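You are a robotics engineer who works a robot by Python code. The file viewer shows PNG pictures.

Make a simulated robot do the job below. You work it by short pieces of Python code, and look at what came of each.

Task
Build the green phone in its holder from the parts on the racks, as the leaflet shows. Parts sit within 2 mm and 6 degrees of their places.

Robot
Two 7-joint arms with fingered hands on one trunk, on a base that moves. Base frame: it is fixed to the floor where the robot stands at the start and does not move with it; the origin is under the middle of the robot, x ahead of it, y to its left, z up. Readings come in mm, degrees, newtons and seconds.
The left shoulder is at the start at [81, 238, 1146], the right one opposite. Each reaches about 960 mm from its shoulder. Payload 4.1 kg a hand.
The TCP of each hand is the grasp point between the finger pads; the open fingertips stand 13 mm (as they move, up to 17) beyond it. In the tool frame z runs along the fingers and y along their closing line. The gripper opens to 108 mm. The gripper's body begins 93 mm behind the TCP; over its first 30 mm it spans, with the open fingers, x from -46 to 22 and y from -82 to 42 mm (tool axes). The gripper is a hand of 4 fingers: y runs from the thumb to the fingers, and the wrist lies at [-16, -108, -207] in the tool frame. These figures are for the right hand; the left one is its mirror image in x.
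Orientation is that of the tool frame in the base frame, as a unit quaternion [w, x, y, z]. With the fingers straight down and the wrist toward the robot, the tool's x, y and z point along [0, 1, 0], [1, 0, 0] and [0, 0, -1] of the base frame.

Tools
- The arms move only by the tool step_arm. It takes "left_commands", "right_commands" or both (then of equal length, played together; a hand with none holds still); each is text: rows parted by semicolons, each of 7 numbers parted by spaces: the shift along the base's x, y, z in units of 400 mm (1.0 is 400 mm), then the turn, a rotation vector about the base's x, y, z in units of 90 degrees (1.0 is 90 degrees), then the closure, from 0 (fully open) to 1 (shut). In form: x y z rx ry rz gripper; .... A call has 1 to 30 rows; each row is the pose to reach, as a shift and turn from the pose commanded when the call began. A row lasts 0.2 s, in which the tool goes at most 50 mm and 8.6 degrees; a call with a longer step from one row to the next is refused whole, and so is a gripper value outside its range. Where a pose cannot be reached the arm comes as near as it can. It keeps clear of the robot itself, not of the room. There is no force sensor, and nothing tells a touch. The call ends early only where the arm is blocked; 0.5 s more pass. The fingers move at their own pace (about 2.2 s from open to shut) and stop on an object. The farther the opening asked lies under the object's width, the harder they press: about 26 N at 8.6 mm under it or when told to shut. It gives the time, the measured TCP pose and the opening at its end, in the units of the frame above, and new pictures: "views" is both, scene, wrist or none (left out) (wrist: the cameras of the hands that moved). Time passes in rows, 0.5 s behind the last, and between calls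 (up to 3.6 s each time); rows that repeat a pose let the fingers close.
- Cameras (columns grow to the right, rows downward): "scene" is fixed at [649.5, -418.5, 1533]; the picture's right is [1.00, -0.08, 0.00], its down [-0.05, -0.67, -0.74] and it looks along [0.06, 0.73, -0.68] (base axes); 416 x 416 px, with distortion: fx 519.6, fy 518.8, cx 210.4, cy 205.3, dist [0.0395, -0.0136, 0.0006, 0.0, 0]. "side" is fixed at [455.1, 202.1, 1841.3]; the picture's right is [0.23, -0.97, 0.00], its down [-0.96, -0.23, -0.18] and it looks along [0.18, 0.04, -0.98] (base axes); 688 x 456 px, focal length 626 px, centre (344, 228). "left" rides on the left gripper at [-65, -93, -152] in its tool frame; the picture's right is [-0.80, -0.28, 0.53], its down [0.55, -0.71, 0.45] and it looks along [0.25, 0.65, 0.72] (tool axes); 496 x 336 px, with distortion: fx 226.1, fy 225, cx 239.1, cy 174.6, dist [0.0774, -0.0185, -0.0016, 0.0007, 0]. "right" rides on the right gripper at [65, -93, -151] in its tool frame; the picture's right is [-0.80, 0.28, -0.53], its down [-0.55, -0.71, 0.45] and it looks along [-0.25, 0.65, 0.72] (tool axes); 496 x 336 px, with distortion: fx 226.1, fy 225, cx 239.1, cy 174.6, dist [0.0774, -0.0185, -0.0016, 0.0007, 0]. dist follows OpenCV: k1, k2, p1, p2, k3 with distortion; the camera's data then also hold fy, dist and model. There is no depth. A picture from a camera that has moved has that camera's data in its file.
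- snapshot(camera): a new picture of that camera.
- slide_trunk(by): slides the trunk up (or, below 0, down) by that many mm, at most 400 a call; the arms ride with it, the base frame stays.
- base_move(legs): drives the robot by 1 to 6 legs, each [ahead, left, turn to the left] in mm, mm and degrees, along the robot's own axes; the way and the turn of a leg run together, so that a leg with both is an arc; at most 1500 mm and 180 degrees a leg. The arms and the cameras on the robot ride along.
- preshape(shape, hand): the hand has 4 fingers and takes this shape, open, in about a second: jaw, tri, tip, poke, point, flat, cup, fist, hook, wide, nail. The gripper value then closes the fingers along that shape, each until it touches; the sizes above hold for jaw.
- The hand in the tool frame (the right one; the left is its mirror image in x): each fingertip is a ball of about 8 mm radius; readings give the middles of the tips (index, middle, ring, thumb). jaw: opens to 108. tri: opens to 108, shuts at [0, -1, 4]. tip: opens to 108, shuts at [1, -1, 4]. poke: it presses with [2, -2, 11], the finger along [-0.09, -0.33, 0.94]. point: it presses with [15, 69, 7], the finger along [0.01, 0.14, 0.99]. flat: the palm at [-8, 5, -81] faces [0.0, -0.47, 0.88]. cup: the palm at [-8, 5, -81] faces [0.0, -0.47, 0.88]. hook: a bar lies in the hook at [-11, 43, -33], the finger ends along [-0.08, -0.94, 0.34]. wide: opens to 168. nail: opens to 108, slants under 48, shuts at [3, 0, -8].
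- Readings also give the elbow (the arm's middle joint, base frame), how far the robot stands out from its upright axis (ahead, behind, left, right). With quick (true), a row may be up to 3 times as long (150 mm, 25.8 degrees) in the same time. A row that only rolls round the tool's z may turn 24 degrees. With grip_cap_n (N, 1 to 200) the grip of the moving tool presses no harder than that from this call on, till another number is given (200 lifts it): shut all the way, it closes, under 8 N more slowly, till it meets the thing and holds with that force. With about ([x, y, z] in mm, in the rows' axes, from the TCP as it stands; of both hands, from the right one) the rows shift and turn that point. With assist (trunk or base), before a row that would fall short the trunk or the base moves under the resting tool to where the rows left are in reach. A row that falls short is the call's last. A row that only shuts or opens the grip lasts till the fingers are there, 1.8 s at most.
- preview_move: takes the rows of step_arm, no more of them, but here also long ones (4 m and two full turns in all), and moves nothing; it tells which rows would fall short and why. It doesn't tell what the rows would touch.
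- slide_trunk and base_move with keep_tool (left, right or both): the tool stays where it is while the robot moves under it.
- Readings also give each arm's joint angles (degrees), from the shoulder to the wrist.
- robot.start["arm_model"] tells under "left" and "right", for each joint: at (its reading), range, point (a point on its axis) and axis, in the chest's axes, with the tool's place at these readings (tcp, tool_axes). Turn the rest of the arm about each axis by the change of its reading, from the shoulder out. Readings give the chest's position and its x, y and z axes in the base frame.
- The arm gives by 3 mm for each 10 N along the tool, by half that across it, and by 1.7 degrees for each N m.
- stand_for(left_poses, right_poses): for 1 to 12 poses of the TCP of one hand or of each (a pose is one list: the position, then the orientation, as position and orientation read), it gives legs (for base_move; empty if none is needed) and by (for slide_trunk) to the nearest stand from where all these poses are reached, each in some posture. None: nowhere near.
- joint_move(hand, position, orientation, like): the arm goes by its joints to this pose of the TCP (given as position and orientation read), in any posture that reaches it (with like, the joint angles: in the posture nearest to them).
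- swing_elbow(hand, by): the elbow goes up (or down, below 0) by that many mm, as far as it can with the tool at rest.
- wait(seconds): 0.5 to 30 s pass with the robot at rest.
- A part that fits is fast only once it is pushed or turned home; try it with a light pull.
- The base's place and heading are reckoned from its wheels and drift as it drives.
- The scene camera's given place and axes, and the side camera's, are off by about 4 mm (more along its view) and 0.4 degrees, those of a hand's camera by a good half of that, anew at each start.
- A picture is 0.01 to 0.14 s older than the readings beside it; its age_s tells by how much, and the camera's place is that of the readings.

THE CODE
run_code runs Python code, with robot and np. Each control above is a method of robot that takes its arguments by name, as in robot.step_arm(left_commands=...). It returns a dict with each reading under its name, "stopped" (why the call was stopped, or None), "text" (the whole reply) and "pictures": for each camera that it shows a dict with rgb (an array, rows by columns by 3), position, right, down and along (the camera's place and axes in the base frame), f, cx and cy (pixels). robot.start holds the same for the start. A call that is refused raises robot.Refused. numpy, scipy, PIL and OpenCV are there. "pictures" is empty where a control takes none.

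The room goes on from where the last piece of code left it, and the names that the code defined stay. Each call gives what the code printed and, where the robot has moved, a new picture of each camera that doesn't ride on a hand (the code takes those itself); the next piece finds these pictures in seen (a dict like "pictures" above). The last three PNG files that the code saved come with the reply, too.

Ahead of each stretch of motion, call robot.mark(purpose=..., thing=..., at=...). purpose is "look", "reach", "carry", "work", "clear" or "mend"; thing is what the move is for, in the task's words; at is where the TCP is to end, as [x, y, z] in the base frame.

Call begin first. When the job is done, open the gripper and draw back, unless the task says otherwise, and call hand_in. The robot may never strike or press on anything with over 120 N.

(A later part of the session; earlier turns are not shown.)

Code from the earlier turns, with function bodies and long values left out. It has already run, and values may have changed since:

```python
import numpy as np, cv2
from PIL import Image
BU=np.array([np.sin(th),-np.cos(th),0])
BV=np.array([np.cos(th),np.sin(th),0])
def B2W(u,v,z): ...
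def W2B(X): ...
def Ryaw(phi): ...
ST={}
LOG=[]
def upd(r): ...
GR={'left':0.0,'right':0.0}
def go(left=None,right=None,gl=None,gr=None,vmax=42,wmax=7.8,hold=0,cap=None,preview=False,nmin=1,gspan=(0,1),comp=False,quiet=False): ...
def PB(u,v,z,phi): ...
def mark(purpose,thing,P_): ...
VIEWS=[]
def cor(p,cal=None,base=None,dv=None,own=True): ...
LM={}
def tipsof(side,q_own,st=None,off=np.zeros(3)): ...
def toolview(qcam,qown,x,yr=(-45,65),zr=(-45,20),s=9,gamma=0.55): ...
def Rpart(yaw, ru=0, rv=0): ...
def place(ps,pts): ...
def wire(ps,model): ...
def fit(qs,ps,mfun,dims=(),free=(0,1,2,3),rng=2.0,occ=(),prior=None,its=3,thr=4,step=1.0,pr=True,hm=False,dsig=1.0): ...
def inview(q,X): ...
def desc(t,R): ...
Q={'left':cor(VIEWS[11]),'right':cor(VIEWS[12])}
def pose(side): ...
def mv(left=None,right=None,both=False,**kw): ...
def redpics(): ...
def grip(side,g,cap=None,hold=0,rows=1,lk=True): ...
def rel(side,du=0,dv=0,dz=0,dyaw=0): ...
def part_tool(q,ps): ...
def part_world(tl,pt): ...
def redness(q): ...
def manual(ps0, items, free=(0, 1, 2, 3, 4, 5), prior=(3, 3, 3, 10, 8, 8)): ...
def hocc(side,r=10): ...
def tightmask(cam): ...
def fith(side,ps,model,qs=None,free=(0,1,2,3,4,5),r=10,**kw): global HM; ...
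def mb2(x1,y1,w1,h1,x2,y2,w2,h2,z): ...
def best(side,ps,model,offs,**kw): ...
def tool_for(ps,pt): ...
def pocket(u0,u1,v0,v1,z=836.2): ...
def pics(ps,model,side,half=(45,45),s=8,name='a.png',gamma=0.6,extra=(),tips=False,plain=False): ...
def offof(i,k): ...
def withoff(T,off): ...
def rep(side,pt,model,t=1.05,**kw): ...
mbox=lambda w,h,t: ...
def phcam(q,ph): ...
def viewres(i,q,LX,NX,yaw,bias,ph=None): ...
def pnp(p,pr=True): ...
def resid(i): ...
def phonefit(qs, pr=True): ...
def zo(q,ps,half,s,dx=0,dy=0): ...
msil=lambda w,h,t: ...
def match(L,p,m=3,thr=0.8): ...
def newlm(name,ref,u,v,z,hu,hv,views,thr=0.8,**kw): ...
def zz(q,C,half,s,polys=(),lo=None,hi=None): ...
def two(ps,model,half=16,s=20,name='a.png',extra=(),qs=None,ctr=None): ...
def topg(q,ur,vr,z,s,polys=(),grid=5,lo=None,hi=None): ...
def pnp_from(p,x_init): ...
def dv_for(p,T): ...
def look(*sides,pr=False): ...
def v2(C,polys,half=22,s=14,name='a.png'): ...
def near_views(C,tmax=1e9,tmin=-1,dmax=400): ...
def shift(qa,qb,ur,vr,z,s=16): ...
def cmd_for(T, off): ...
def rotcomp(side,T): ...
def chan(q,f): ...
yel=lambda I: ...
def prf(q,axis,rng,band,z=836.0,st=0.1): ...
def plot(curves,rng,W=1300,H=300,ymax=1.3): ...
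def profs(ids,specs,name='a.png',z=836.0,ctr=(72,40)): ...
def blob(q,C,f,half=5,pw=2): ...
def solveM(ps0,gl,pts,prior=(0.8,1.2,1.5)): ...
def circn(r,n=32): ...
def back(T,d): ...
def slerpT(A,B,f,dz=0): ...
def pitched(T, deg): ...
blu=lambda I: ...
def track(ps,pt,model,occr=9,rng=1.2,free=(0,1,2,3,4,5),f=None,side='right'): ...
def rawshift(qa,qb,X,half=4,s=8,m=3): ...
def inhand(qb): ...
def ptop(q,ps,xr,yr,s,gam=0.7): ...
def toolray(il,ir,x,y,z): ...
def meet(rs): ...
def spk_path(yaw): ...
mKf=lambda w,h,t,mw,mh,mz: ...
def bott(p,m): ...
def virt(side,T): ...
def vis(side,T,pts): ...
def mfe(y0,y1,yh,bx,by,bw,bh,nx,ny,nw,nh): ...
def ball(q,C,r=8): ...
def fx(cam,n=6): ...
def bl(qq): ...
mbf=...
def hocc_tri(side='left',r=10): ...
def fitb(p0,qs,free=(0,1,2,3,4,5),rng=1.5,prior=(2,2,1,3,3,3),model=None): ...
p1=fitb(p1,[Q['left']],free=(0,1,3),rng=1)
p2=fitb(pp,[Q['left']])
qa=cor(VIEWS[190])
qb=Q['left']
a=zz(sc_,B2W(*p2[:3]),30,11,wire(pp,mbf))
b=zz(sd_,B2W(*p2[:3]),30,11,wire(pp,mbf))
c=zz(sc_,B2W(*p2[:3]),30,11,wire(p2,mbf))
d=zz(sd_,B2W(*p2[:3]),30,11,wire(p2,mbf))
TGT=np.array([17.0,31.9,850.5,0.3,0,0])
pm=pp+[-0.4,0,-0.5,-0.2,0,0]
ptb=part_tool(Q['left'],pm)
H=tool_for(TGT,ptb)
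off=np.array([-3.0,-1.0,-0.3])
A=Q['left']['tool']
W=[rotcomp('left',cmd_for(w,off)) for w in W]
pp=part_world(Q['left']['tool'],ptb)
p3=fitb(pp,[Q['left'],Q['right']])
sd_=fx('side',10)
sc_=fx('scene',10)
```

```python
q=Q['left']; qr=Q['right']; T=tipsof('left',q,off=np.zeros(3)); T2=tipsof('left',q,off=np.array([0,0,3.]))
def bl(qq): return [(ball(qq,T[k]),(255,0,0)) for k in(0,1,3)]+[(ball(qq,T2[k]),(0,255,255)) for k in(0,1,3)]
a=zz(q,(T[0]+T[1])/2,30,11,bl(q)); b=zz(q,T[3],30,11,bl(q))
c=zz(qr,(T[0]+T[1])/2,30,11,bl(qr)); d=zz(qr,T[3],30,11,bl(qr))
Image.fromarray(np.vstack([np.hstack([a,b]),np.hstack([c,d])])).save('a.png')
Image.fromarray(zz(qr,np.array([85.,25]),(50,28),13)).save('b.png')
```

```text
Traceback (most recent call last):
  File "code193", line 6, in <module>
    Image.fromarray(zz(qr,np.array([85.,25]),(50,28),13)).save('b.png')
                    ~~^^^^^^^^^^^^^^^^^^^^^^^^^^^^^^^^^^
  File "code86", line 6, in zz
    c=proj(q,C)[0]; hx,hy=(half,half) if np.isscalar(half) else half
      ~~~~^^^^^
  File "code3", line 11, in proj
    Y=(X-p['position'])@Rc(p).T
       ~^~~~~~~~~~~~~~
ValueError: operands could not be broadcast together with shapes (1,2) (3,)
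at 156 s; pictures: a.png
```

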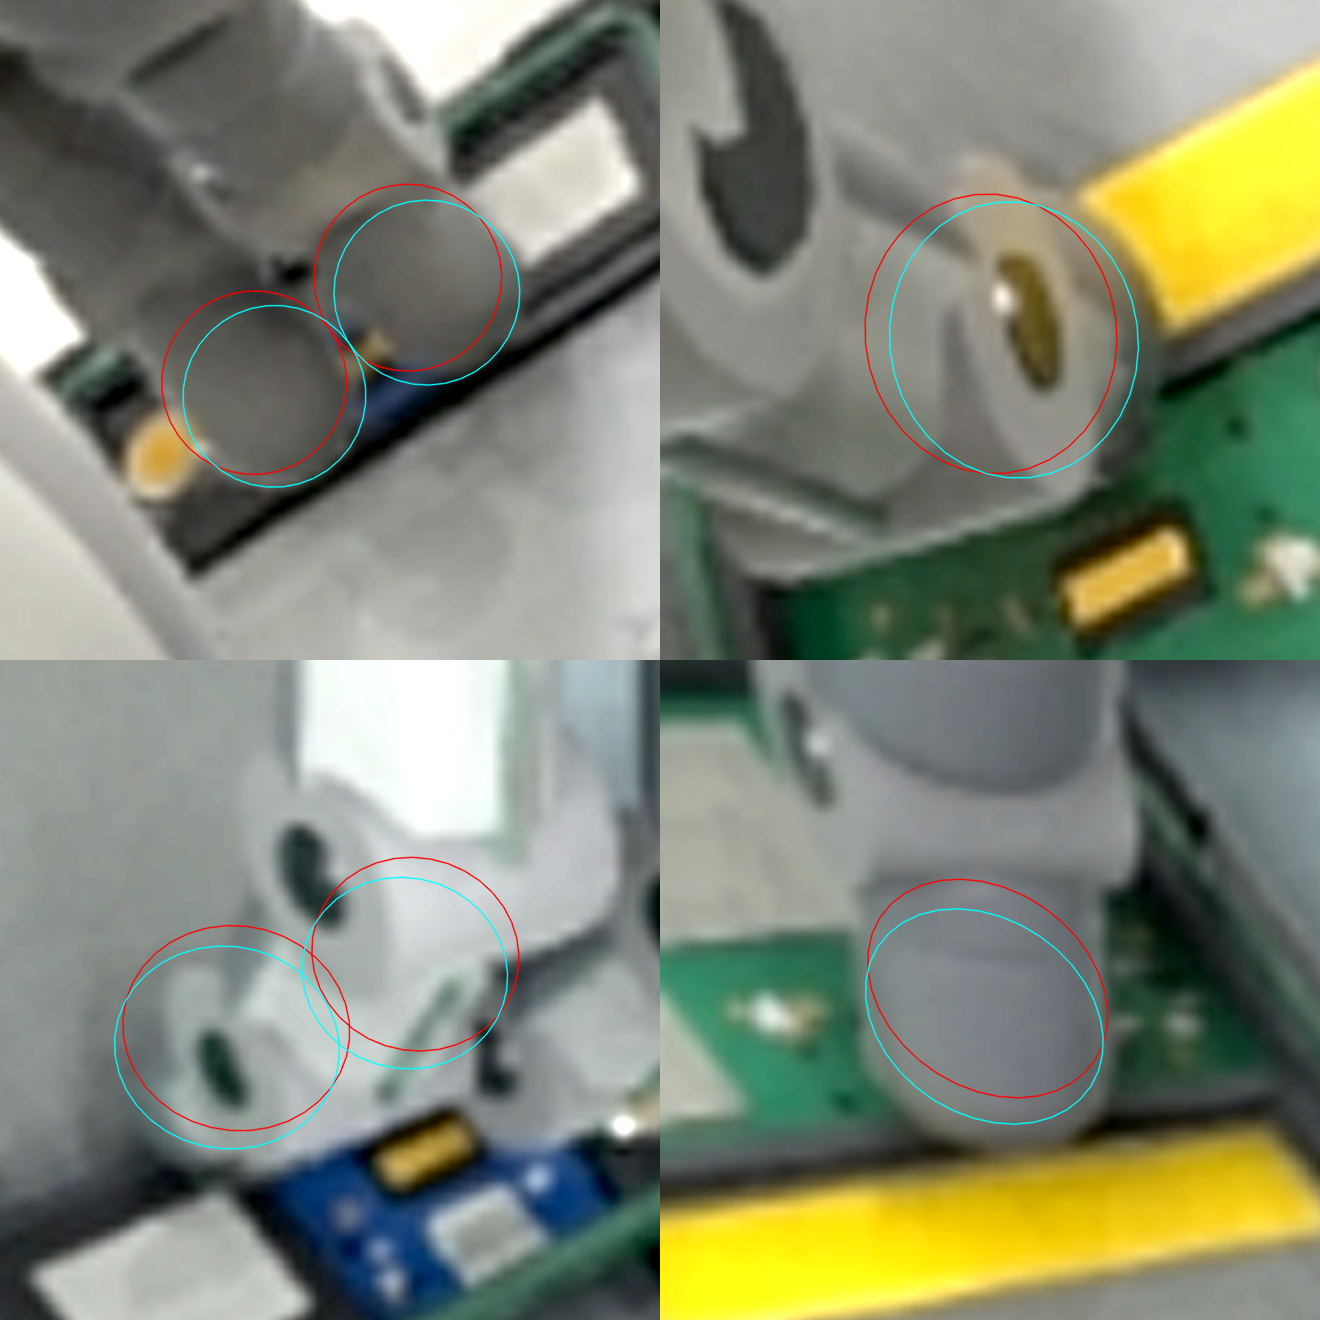

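```python
qo=cor(VIEWS[193]); qr=cor(VIEWS[194])
a=toolview(qr,qo,-17,yr=(-70,75),zr=(-45,25),s=9)
b=toolview(qo,qo,-4,yr=(-70,75),zr=(-45,25),s=9)
Image.fromarray(np.vstack([a,b])).save('a.png')
q188=cor(VIEWS[188]); q184=cor(VIEWS[184])
Image.fromarray(np.vstack([toolview(q188,q188,1,yr=(-75,70),zr=(-45,25),s=9),toolview(q184,q184,-3,yr=(-75,70),zr=(-45,25),s=9)])).save('b.png')
for k,(st,cm,gr) in enumerate(LOG[:22]): print(k,st['clock'],st.get('left_shape'),st['left_opening'],st['left_fingertips'][0],st['left_fingertips'][3],round(gr['left'],2),W2B(cm['left'][0]).round(1))
```

```text
0 10.4 nail 53.7 [-0.1, 33.3, -4.8] [3.5, -35.0, -5.9] 0.5 [-200.   70.  990.]
1 12.8 nail 53.8 [-0.1, 33.3, -4.8] [3.5, -35.0, -5.9] 0.5 [-66.9 161.4 867.6]
2 14.5 nail 53.8 [-0.1, 33.3, -4.8] [3.5, -35.0, -5.9] 0.5 [-64.8 159.8 846.3]
3 15.5 nail 53.8 [-0.1, 33.3, -4.8] [3.5, -35.0, -5.9] 0.5 [-64.8 159.8 846.3]
4 18.4 nail 53.8 [-0.1, 33.3, -4.8] [3.5, -35.0, -5.9] 0.5 [-64.8 159.8 846.3]
5 19.6 nail 53.8 [-0.1, 33.3, -4.8] [3.5, -35.0, -5.9] 0.5 [-66.8 162.2 834.7]
6 22.5 nail 37.3 [-0.7, 25.0, -8.5] [1.5, -29.1, -8.7] 1.0 [-66.8 162.2 841.7]
7 24.7 nail 36.9 [-0.7, 25.0, -8.5] [1.5, -29.1, -8.7] 1.0 [-44.3  37.3 857.3]
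8 25.9 nail 36.9 [-0.7, 25.0, -8.5] [1.5, -29.1, -8.7] 1.0 [-46.   36.4 848.6]
9 27.2 nail 37.3 [-0.7, 25.0, -8.5] [1.5, -29.1, -8.7] 1.0 [-45.8  36.7 843.4]
10 28.3 nail 35.9 [-1.3, 23.5, -8.1] [0.9, -30.1, -8.3] 1.0 [-45.6  36.9 843.4]
11 29.6 nail 35.1 [-0.9, 23.1, -7.1] [0.7, -28.7, -7.6] 1.0 [-44.7  36.7 845.6]
12 30.5 nail 35.1 [-1.8, 23.9, -6.6] [0.7, -28.7, -7.6] 1.0 [-43.9  37.6 845.7]
13 34.9 nail 57.6 [0.0, 36.3, -3.3] [4.5, -39.9, -4.3] 0.47 [-32.2  31.7 850.6]
14 37.3 nail 57.6 [0.0, 36.3, -3.3] [3.6, -41.4, -3.3] 0.47 [-30.6  31.8 852.1]
15 39.1 nail 57.4 [0.0, 36.3, -3.3] [3.4, -37.9, -3.7] 0.47 [-35.1  32.3 859.6]
16 40.6 nail 57.5 [0.0, 36.3, -3.3] [3.4, -37.9, -3.7] 0.47 [-34.8  31.1 851.8]
17 42.1 nail 56.5 [0.0, 36.3, -3.3] [1.9, -32.4, -4.0] 0.47 [-42.8  31.4 851.8]
18 43.4 nail 56.3 [0.0, 36.3, -3.3] [3.5, -37.4, -4.5] 0.47 [-48.8  31.4 852.1]
19 45.3 nail 56.3 [0.0, 36.3, -3.3] [3.5, -37.4, -4.5] 0.47 [-33.7  30.8 856.9]
20 47.2 nail 56.7 [0.0, 36.3, -3.3] [3.3, -37.6, -3.7] 0.47 [-28.1  30.9 850.6]
21 49.6 nail 57.0 [0.0, 36.3, -3.3] [3.3, -37.6, -3.7] 0.47 [-25.1  26.9 850.9]
at 156 s; pictures: a.png, b.png
```

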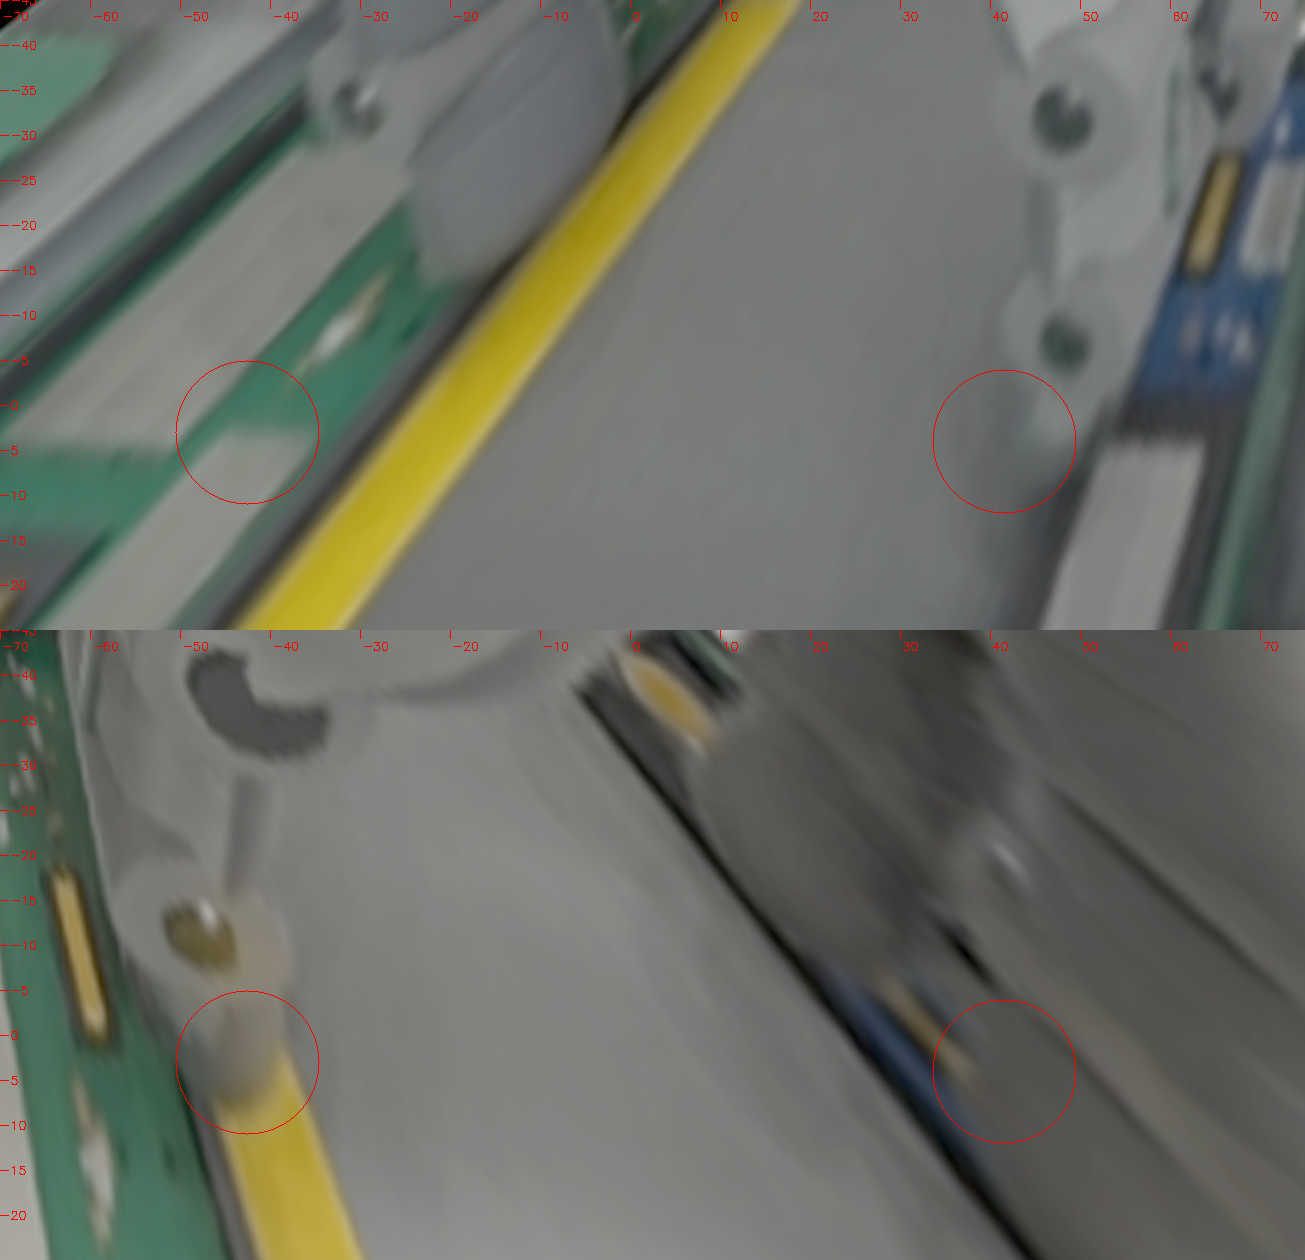

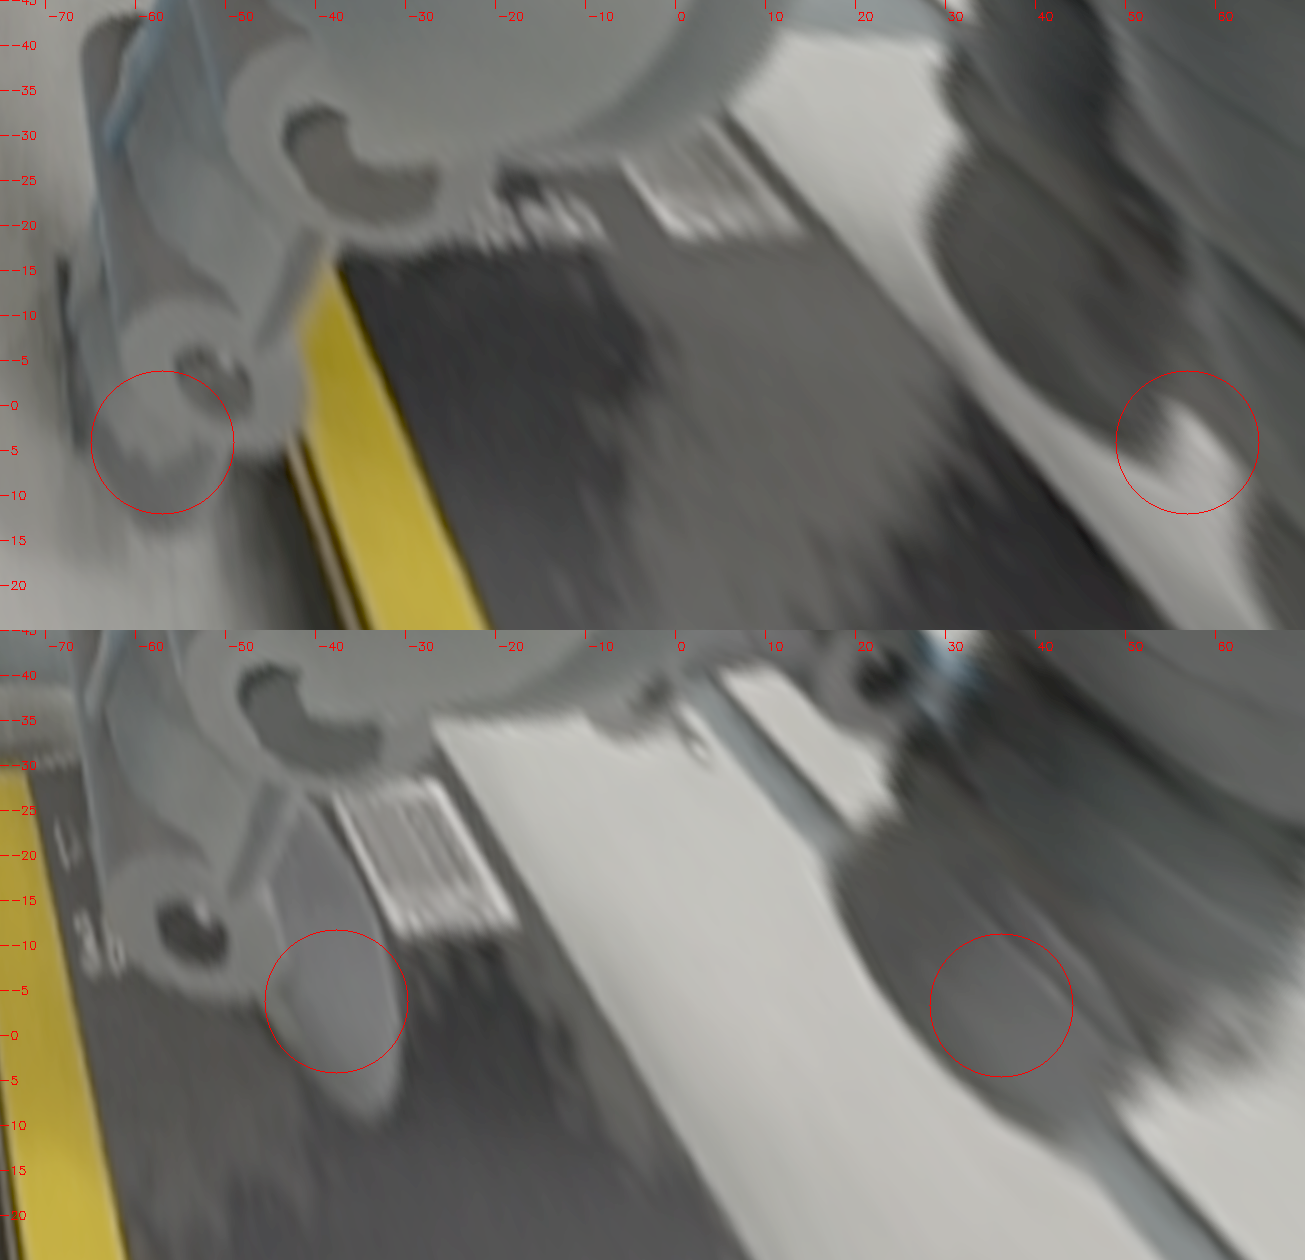

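```python
H=PB(-149,96,872,0); A=Q['left']['tool']
off=np.array([-2.5,-1.5,-0.5])
W=[(A[0]+[0,0,14],A[1]),slerpT(A,H,0.25,24),slerpT(A,H,0.75,14),H]
W=[rotcomp('left',cmd_for(w,off)) for w in W]
go(left=W,preview=True)
print(vis('left',H,[(-190,67,835),(-190,125,835),(-107,67,826),(-107,125,826),(-149,56,832)]))
```

```text
15 rows every row is in reach
left fingertips at the last pose, as now bent (base frame): [[672.0, 422.0, 868.0], [665.0, 439.0, 868.0], [612.0, 436.0, 932.0], [588.0, 402.0, 869.0]]
([-83.0, 2.0, 1020.0], [None, None, [319, 240], [288, 187], [278, 274]])
at 156 s; pictures: scene, side
```

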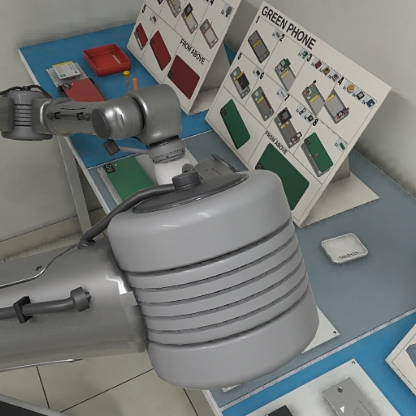

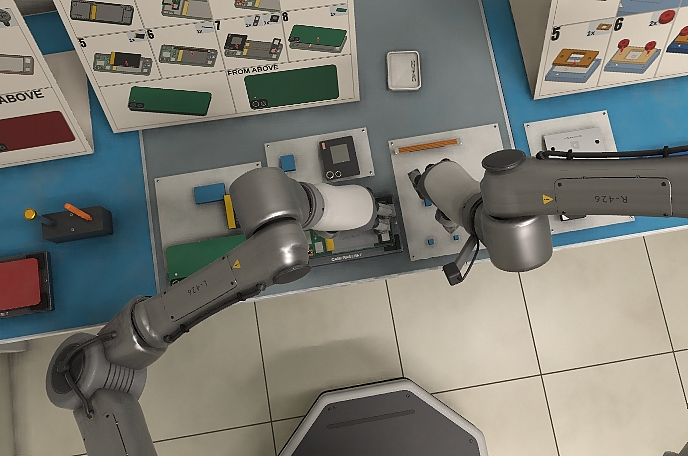

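```python
pts=[(-190,67,835),(-190,125,835),(-107,67,826),(-107,125,826),(-149,56,832),(-149,125,830)]
for h in[(-175,96,885,0),(-185,100,885,0),(-175,96,900,0),(-170,110,890,0),(-185,90,880,-10),(-200,96,880,0)]:
    print(h,vis('left',PB(*h),pts))
print(W2B(sd_['position']).round(),W2B(sc_['position']).round())
```

```text
(-175, 96, 885, 0) ([-109.0, 2.0, 1033.0], [None, None, [352, 229], [316, 179], [311, 263], [279, 199]])
(-185, 100, 885, 0) ([-119.0, 6.0, 1033.0], [[275, 270], [253, 215], [367, 227], [327, 176], [325, 262], [288, 197]])
(-175, 96, 900, 0) ([-109.0, 2.0, 1048.0], [[271, 273], None, [355, 234], [320, 185], [317, 266], [284, 204]])
(-170, 110, 890, 0) ([-104.0, 16.0, 1038.0], [None, None, [358, 249], [320, 194], [317, 284], [282, 214]])
(-185, 90, 880, -10) ([-136.0, -14.0, 1028.0], [[272, 257], None, [350, 200], [307, 162], [318, 239], [275, 187]])
(-200, 96, 880, 0) ([-134.0, 2.0, 1028.0], [[285, 257], [261, 203], [381, 212], [338, 162], [338, 248], [298, 184]])
[ -23. -148. 1838.] [ 621. -209. 1534.]
at 156 s; pictures: none, as the robot has not moved
```

```python
H=PB(-186,99,882,0); A=Q['left']['tool']
W=[(A[0]+[0,0,14],A[1]),slerpT(A,H,0.25,24),slerpT(A,H,0.75,10),H]
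W=[rotcomp('left',cmd_for(w,off)) for w in W]
mark('mend','battery',PB(-149,96,831,0))
r=go(left=W,quiet=True)
r=upd(robot.preshape(shape='nail',hand='left')); GR['left']=0
look('left','right')
sd_=fx('side',10); sc_=fx('scene',10)
Image.fromarray(np.vstack([Q['left']['rgb'],Q['right']['rgb']])).resize((992,1344),Image.BICUBIC).save('b.png')
Image.fromarray(np.hstack([topg(Q['left'],(-210,-85),(40,150),828,5.5,grid=10),topg(sd_,(-210,-85),(40,150),828,5.5,grid=10)])).save('a.png')
print(ST['left_joint angles'],ST['left_elbow'])
```

```text
#195 left [-183.98, 97.58, 882.13] yaw -0.40 tilt 0.04 -0.28 | true-cmd [-0.48, -2.92, -0.37] open 99.0 [-2.1, 60.5, 3.7] [6.1, -60.2, 2.1] [n 38 med 0.06 sd 0.22 ph [0.4, -0.15, 0.05]]
#196 right [148.12, 38.12, 879.25] yaw 24.73 tilt 0.27 -0.13 | true-cmd [-1.88, -1.88, -0.75] open 26.6 [0.9, 21.1, -6.8] [-0.1, -22.4, -8.7] [n 54 med 0.06 sd 0.18 ph [-0.26, -0.24, -0.02]]
[36.6, 40.7, -34.2, 124.4, 29.2, -97.5, 56.1] [230.8, 562.1, 924.0]
at 168 s; pictures: scene, side, b.png, a.png
```

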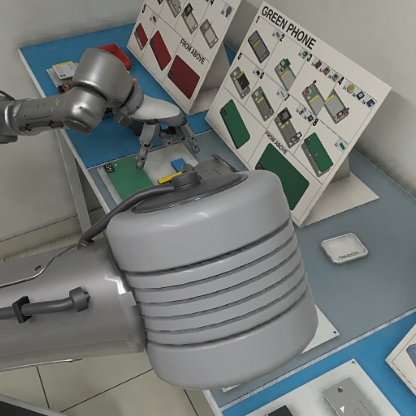

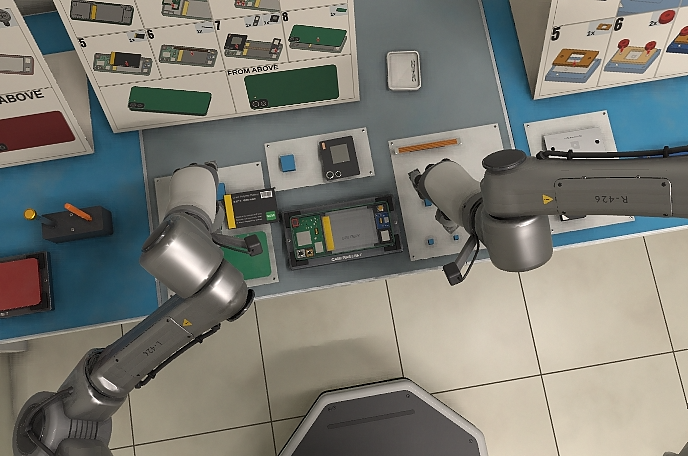

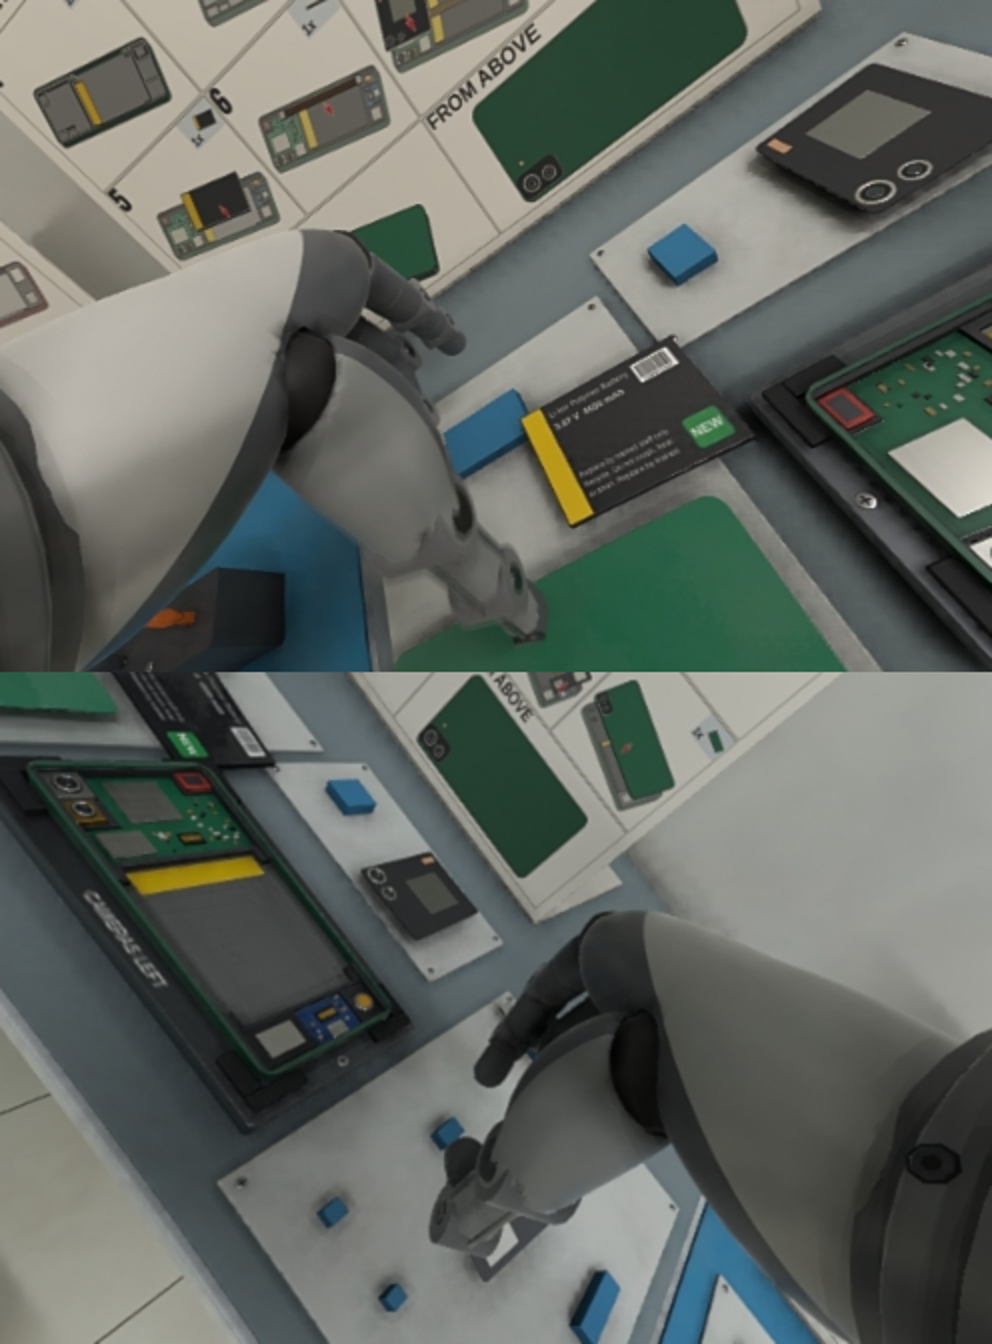

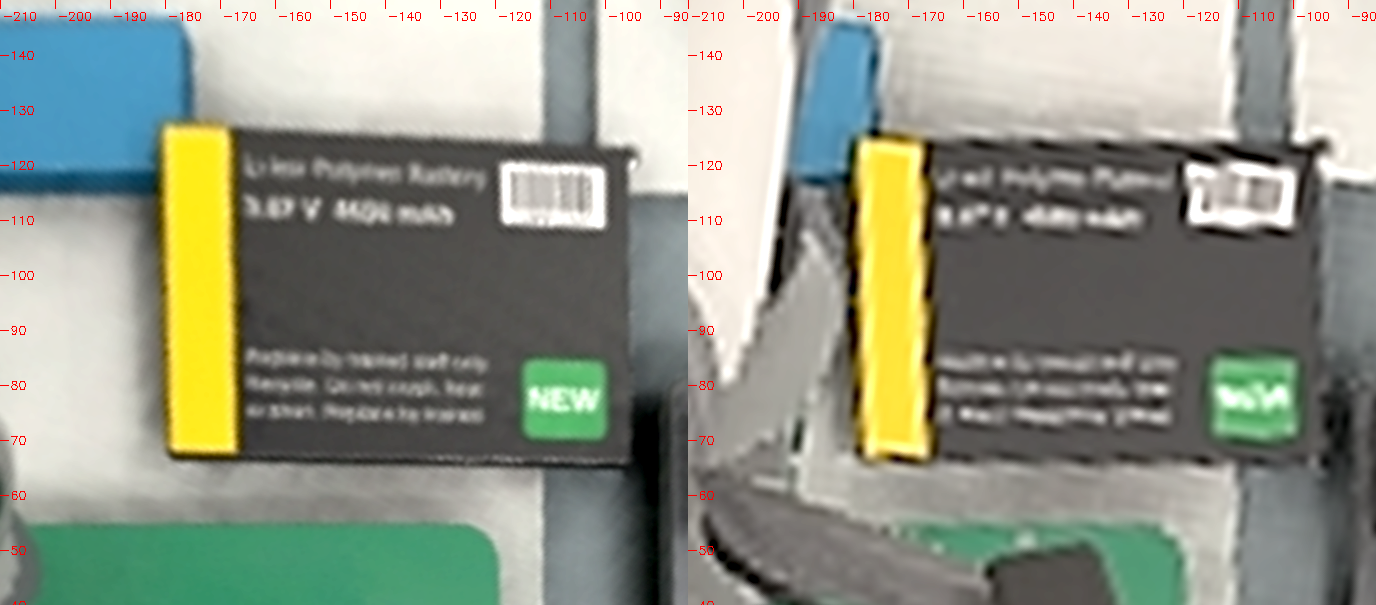

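```python
LM['m3']['t1']=152.9
look('left','right')
qs=[Q['left'],Q['right']]
pq=np.array([-137.5,95.3,830.3,0,2,5.5])
for rg in(3,2,1.2):
    pq,_=fit(qs,pq,lambda:mbf,free=(0,1,2,3,4,5),rng=rg,hm=True,prior=(3,3,3,5,6,6))
print(bott(pq,mbf).round(1))
Image.fromarray(np.hstack([zz(qs[0],B2W(*pq[:3]),(70,60),6,wire(pq,mbf)),zz(qs[1],B2W(*pq[:3])+20*BU,(45,45),8,wire(pq,mbf))])).save('a.png')
```

```text
#197 left [-183.96, 97.56, 882.11] yaw -0.41 tilt 0.03 -0.29 | true-cmd [-0.46, -2.94, -0.39] open 99.0 [-2.1, 60.5, 3.7] [6.1, -60.2, 2.1] [n 38 med 0.07 sd 0.22 ph [0.4, -0.15, 0.05]]
#198 right [148.11, 38.11, 879.3] yaw 24.73 tilt 0.27 -0.14 | true-cmd [-1.89, -1.89, -0.7] open 26.6 [0.9, 21.1, -6.8] [-0.1, -22.4, -8.7] [n 54 med 0.06 sd 0.18 ph [-0.27, -0.29, -0.04]]
pose [-136.92, 94.98, 830.09, 0.65, 1.28, 5.53] dims [] sd [0.03, 0.04, 0.09, 0.06, 0.1, 0.14] | n,med px [(197, 500, 0.17), (198, 256, 0.2)]
pose [-136.9, 94.95, 830.09, 0.62, 1.41, 5.66] dims [] sd [0.03, 0.04, 0.09, 0.06, 0.1, 0.14] | n,med px [(197, 497, 0.16), (198, 262, 0.19)]
pose [-136.89, 94.94, 830.12, 0.62, 1.4, 5.69] dims [] sd [0.03, 0.04, 0.09, 0.06, 0.1, 0.14] | n,med px [(197, 501, 0.13), (198, 258, 0.23)]
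[[-178.5   65.8  829.1]
 [ -95.6   66.8  820.9]
 [ -96.2  124.3  822.4]
 [-179.   123.3  830.6]]
at 173 s; pictures: a.png
```

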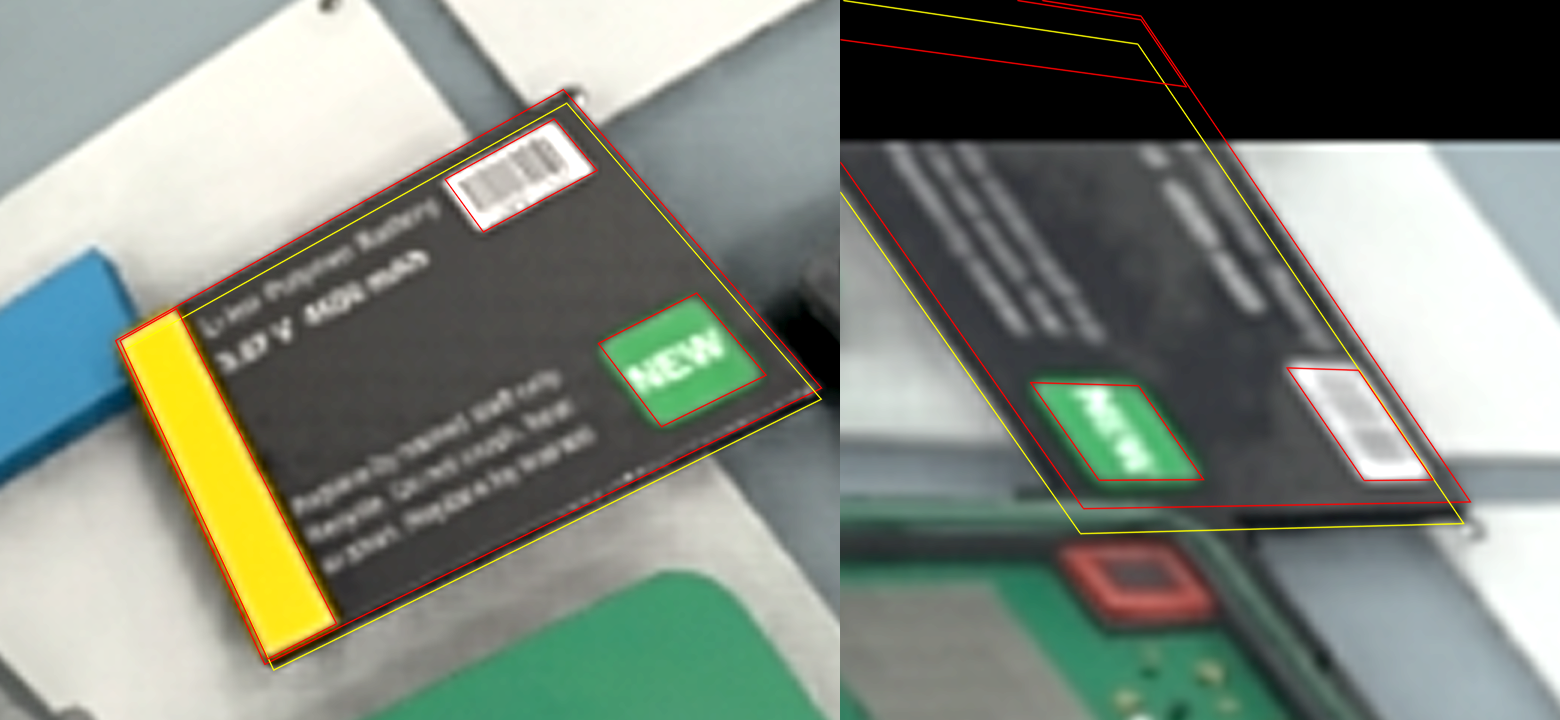

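```python
R00=Ryaw(0).T@Rpart(0,0,0)
ptn=(np.array([1.8,0.2,-0.6]),R00)
G=tool_for(pq,ptn); print(desc(*G))
H=(G[0]+[0,0,10.5],G[1]); A=Q['left']['tool']
off=np.array([-1.5,-2.5,-0.6])
W=[(H[0]-8*BU+[0,0,16],H[1]),(H[0]+[0,0,6],H[1]),H]
W=[rotcomp('left',cmd_for(w,off)) for w in W]
go(left=W,gl=0.517,vmax=16,preview=True)
r=mv(left=W,gl=0.517,vmax=16,comp=False,both=True,gspan=(0,0.7))
q=Q['left']; T=tipsof('left',q,off=np.array([0.5,1,0]))
print(ST['left_fingertips'],[W2B(T[k]).round(1).tolist() for k in(0,3)], part_tool(q,pq)[0].round(2))
def bl(qq): return [(ball(qq,T[k]),(0,255,255)) for k in(0,3)]+wire(pq,mbf[:1])
Image.fromarray(np.hstack([zz(q,B2W(*pq[:3])-10*BV,(70,70),6,bl(q)),zz(Q['right'],B2W(*pq[:3])+10*BU,(52.5,52.5),8,bl(Q['right']))])).save('a.png')
```

```text
[-135.15, 94.78, 829.34] yaw 0.55 tilt 1.41 5.69
7 rows every row is in reach
left fingertips at the last pose, as now bent (base frame): [[690.0, 428.0, 838.0], [628.0, 404.0, 890.0], [617.0, 418.0, 902.0], [576.0, 385.0, 837.0]]
#199 left [-133.73, 95.1, 840.49] yaw 0.66 tilt 1.21 5.93 | true-cmd [-0.07, -2.18, 0.05] open 53.2 [-1.0, 28.9, -5.9] [1.5, -31.4, -5.2] [n 28 med 0.05 sd 0.16 ph [-0.38, -0.15, 0.16]]
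#200 right [148.05, 38.12, 879.28] yaw 24.73 tilt 0.28 -0.14 | true-cmd [-1.95, -1.88, -0.72] open 26.6 [0.9, 21.1, -6.8] [-0.1, -22.4, -8.7] [n 57 med 0.07 sd 0.17 ph [-0.25, -0.29, -0.01]]
[[-1.0, 28.9, -5.9], [8.5, -3.4, -53.2], [26.9, -7.3, -61.2], [1.5, -31.4, -5.2]] [[-133.0, 124.9, 847.0], [-134.8, 64.6, 845.2]] [ 2.1 -0.3 10.6]
at 177 s; pictures: scene, side, a.png
```

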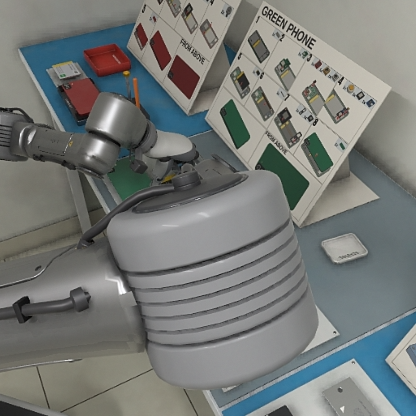

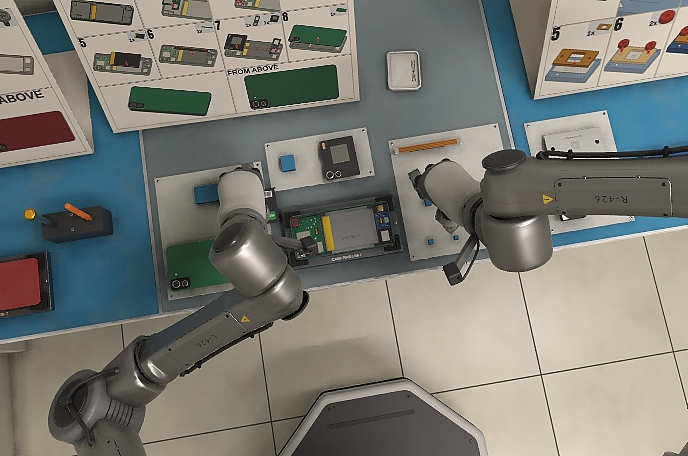

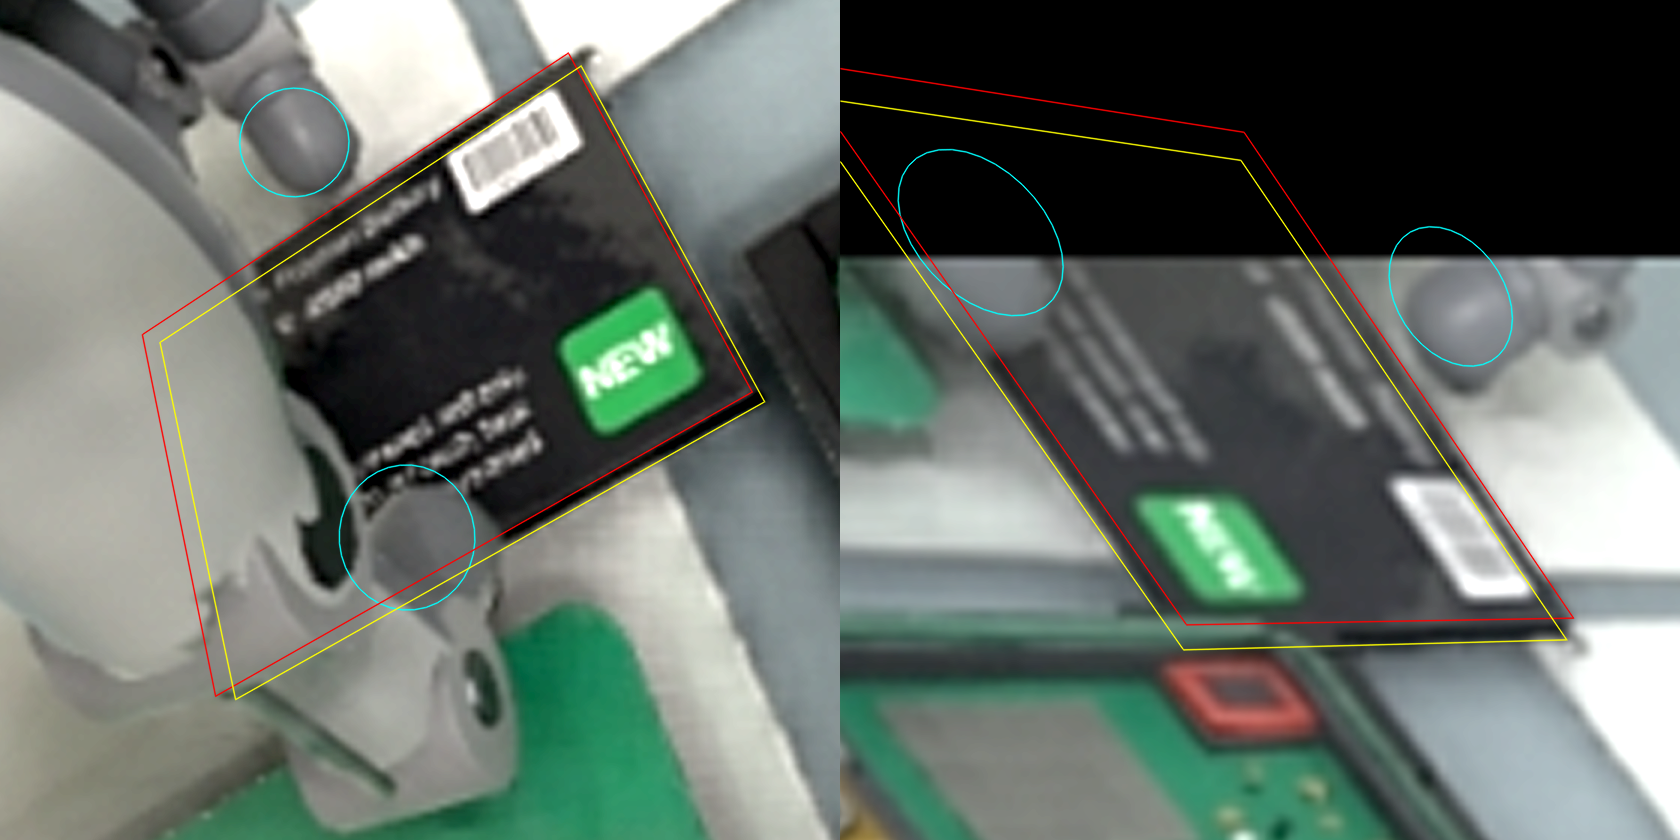

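```python
r=robot.snapshot(camera='left'); print({k:v for k,v in r.items() if k!='pictures'})
look('left','right')
q=Q['left']; q184=cor(VIEWS[184]); q11=cor(VIEWS[11])
def crop(q): return np.array(Image.fromarray(q['rgb']).crop((200,150,310,320)).resize((440,680),Image.BICUBIC))
ims=[(255*(crop(x)/255.)**0.6).astype(np.uint8) for x in(q11,q184,q)]
print(q11['st']['left_opening'],q11['st']['left_fingertips'])
Image.fromarray(np.hstack(ims)).save('a.png')
```

```text
{'stopped': None, 'text': 'taken', 'taken': ''}
#201 left [-133.73, 95.09, 840.5] yaw 0.66 tilt 1.21 5.93 | true-cmd [-0.07, -2.18, 0.05] open 53.2 [-1.0, 28.9, -5.9] [1.5, -31.4, -5.2] [n 28 med 0.05 sd 0.16 ph [-0.38, -0.15, 0.16]]
#202 right [148.05, 38.12, 879.27] yaw 24.73 tilt 0.28 -0.14 | true-cmd [-1.95, -1.88, -0.73] open 26.6 [0.9, 21.1, -6.8] [-0.1, -22.4, -8.7] [n 57 med 0.06 sd 0.17 ph [-0.24, -0.29, -0.01]]
53.8 [[-0.1, 33.3, -4.8], [9.6, -3.8, -51.4], [27.1, -7.8, -59.5], [3.5, -35.0, -5.9]]
at 177 s; pictures: a.png
```

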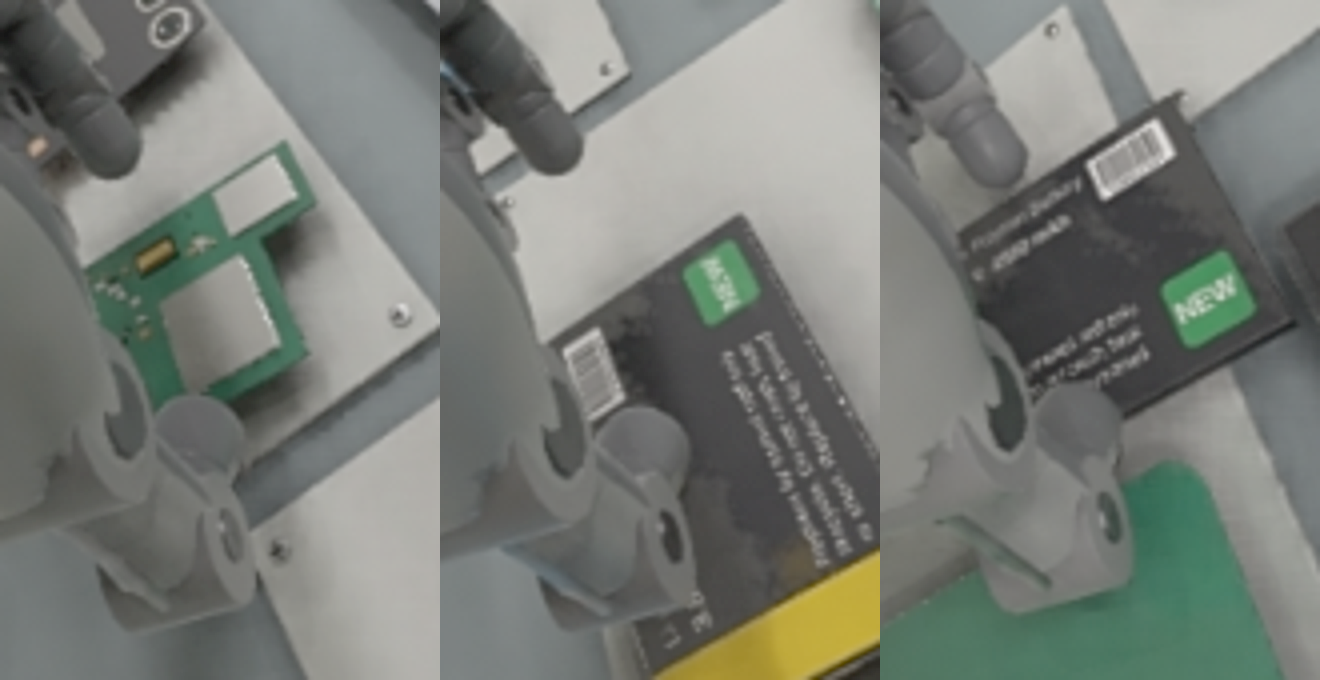

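```python
q=Q['left']; qr=Q['right']; t,R=q['tool']
print(rawshift(cor(VIEWS[199]),q,T[0],half=8),rawshift(cor(VIEWS[199]),q,T[3],half=8))
def tp(x,y,z): return t+R@np.array([x,y,z])
def nl(y,z,x0): return (np.array([tp(x0-4,y,z),tp(x0+4,y,z)]),(255,0,0))
pl=[nl(29,7.5,0),nl(-30,7.5,2)]
ims=[[zz(qq,C,16,20,w) for qq,C in((q,tp(0,30,0)),(qr,tp(0,33,2)))] for w in((),pl)]
Image.fromarray(np.vstack([np.hstack(x) for x in ims])).save('a.png')
ims=[[zz(qq,C,22,14,w) for qq,C in((q,tp(0,-35,0)),(qr,tp(0,-33,6)))] for w in((),pl)]
Image.fromarray(np.vstack([np.hstack(x) for x in ims])).save('b.png')
```

```text
[np.float64(0.0), np.float64(0.0), 1.0] [np.float64(0.0), np.float64(0.0), 1.0]
at 177 s; pictures: a.png, b.png
```

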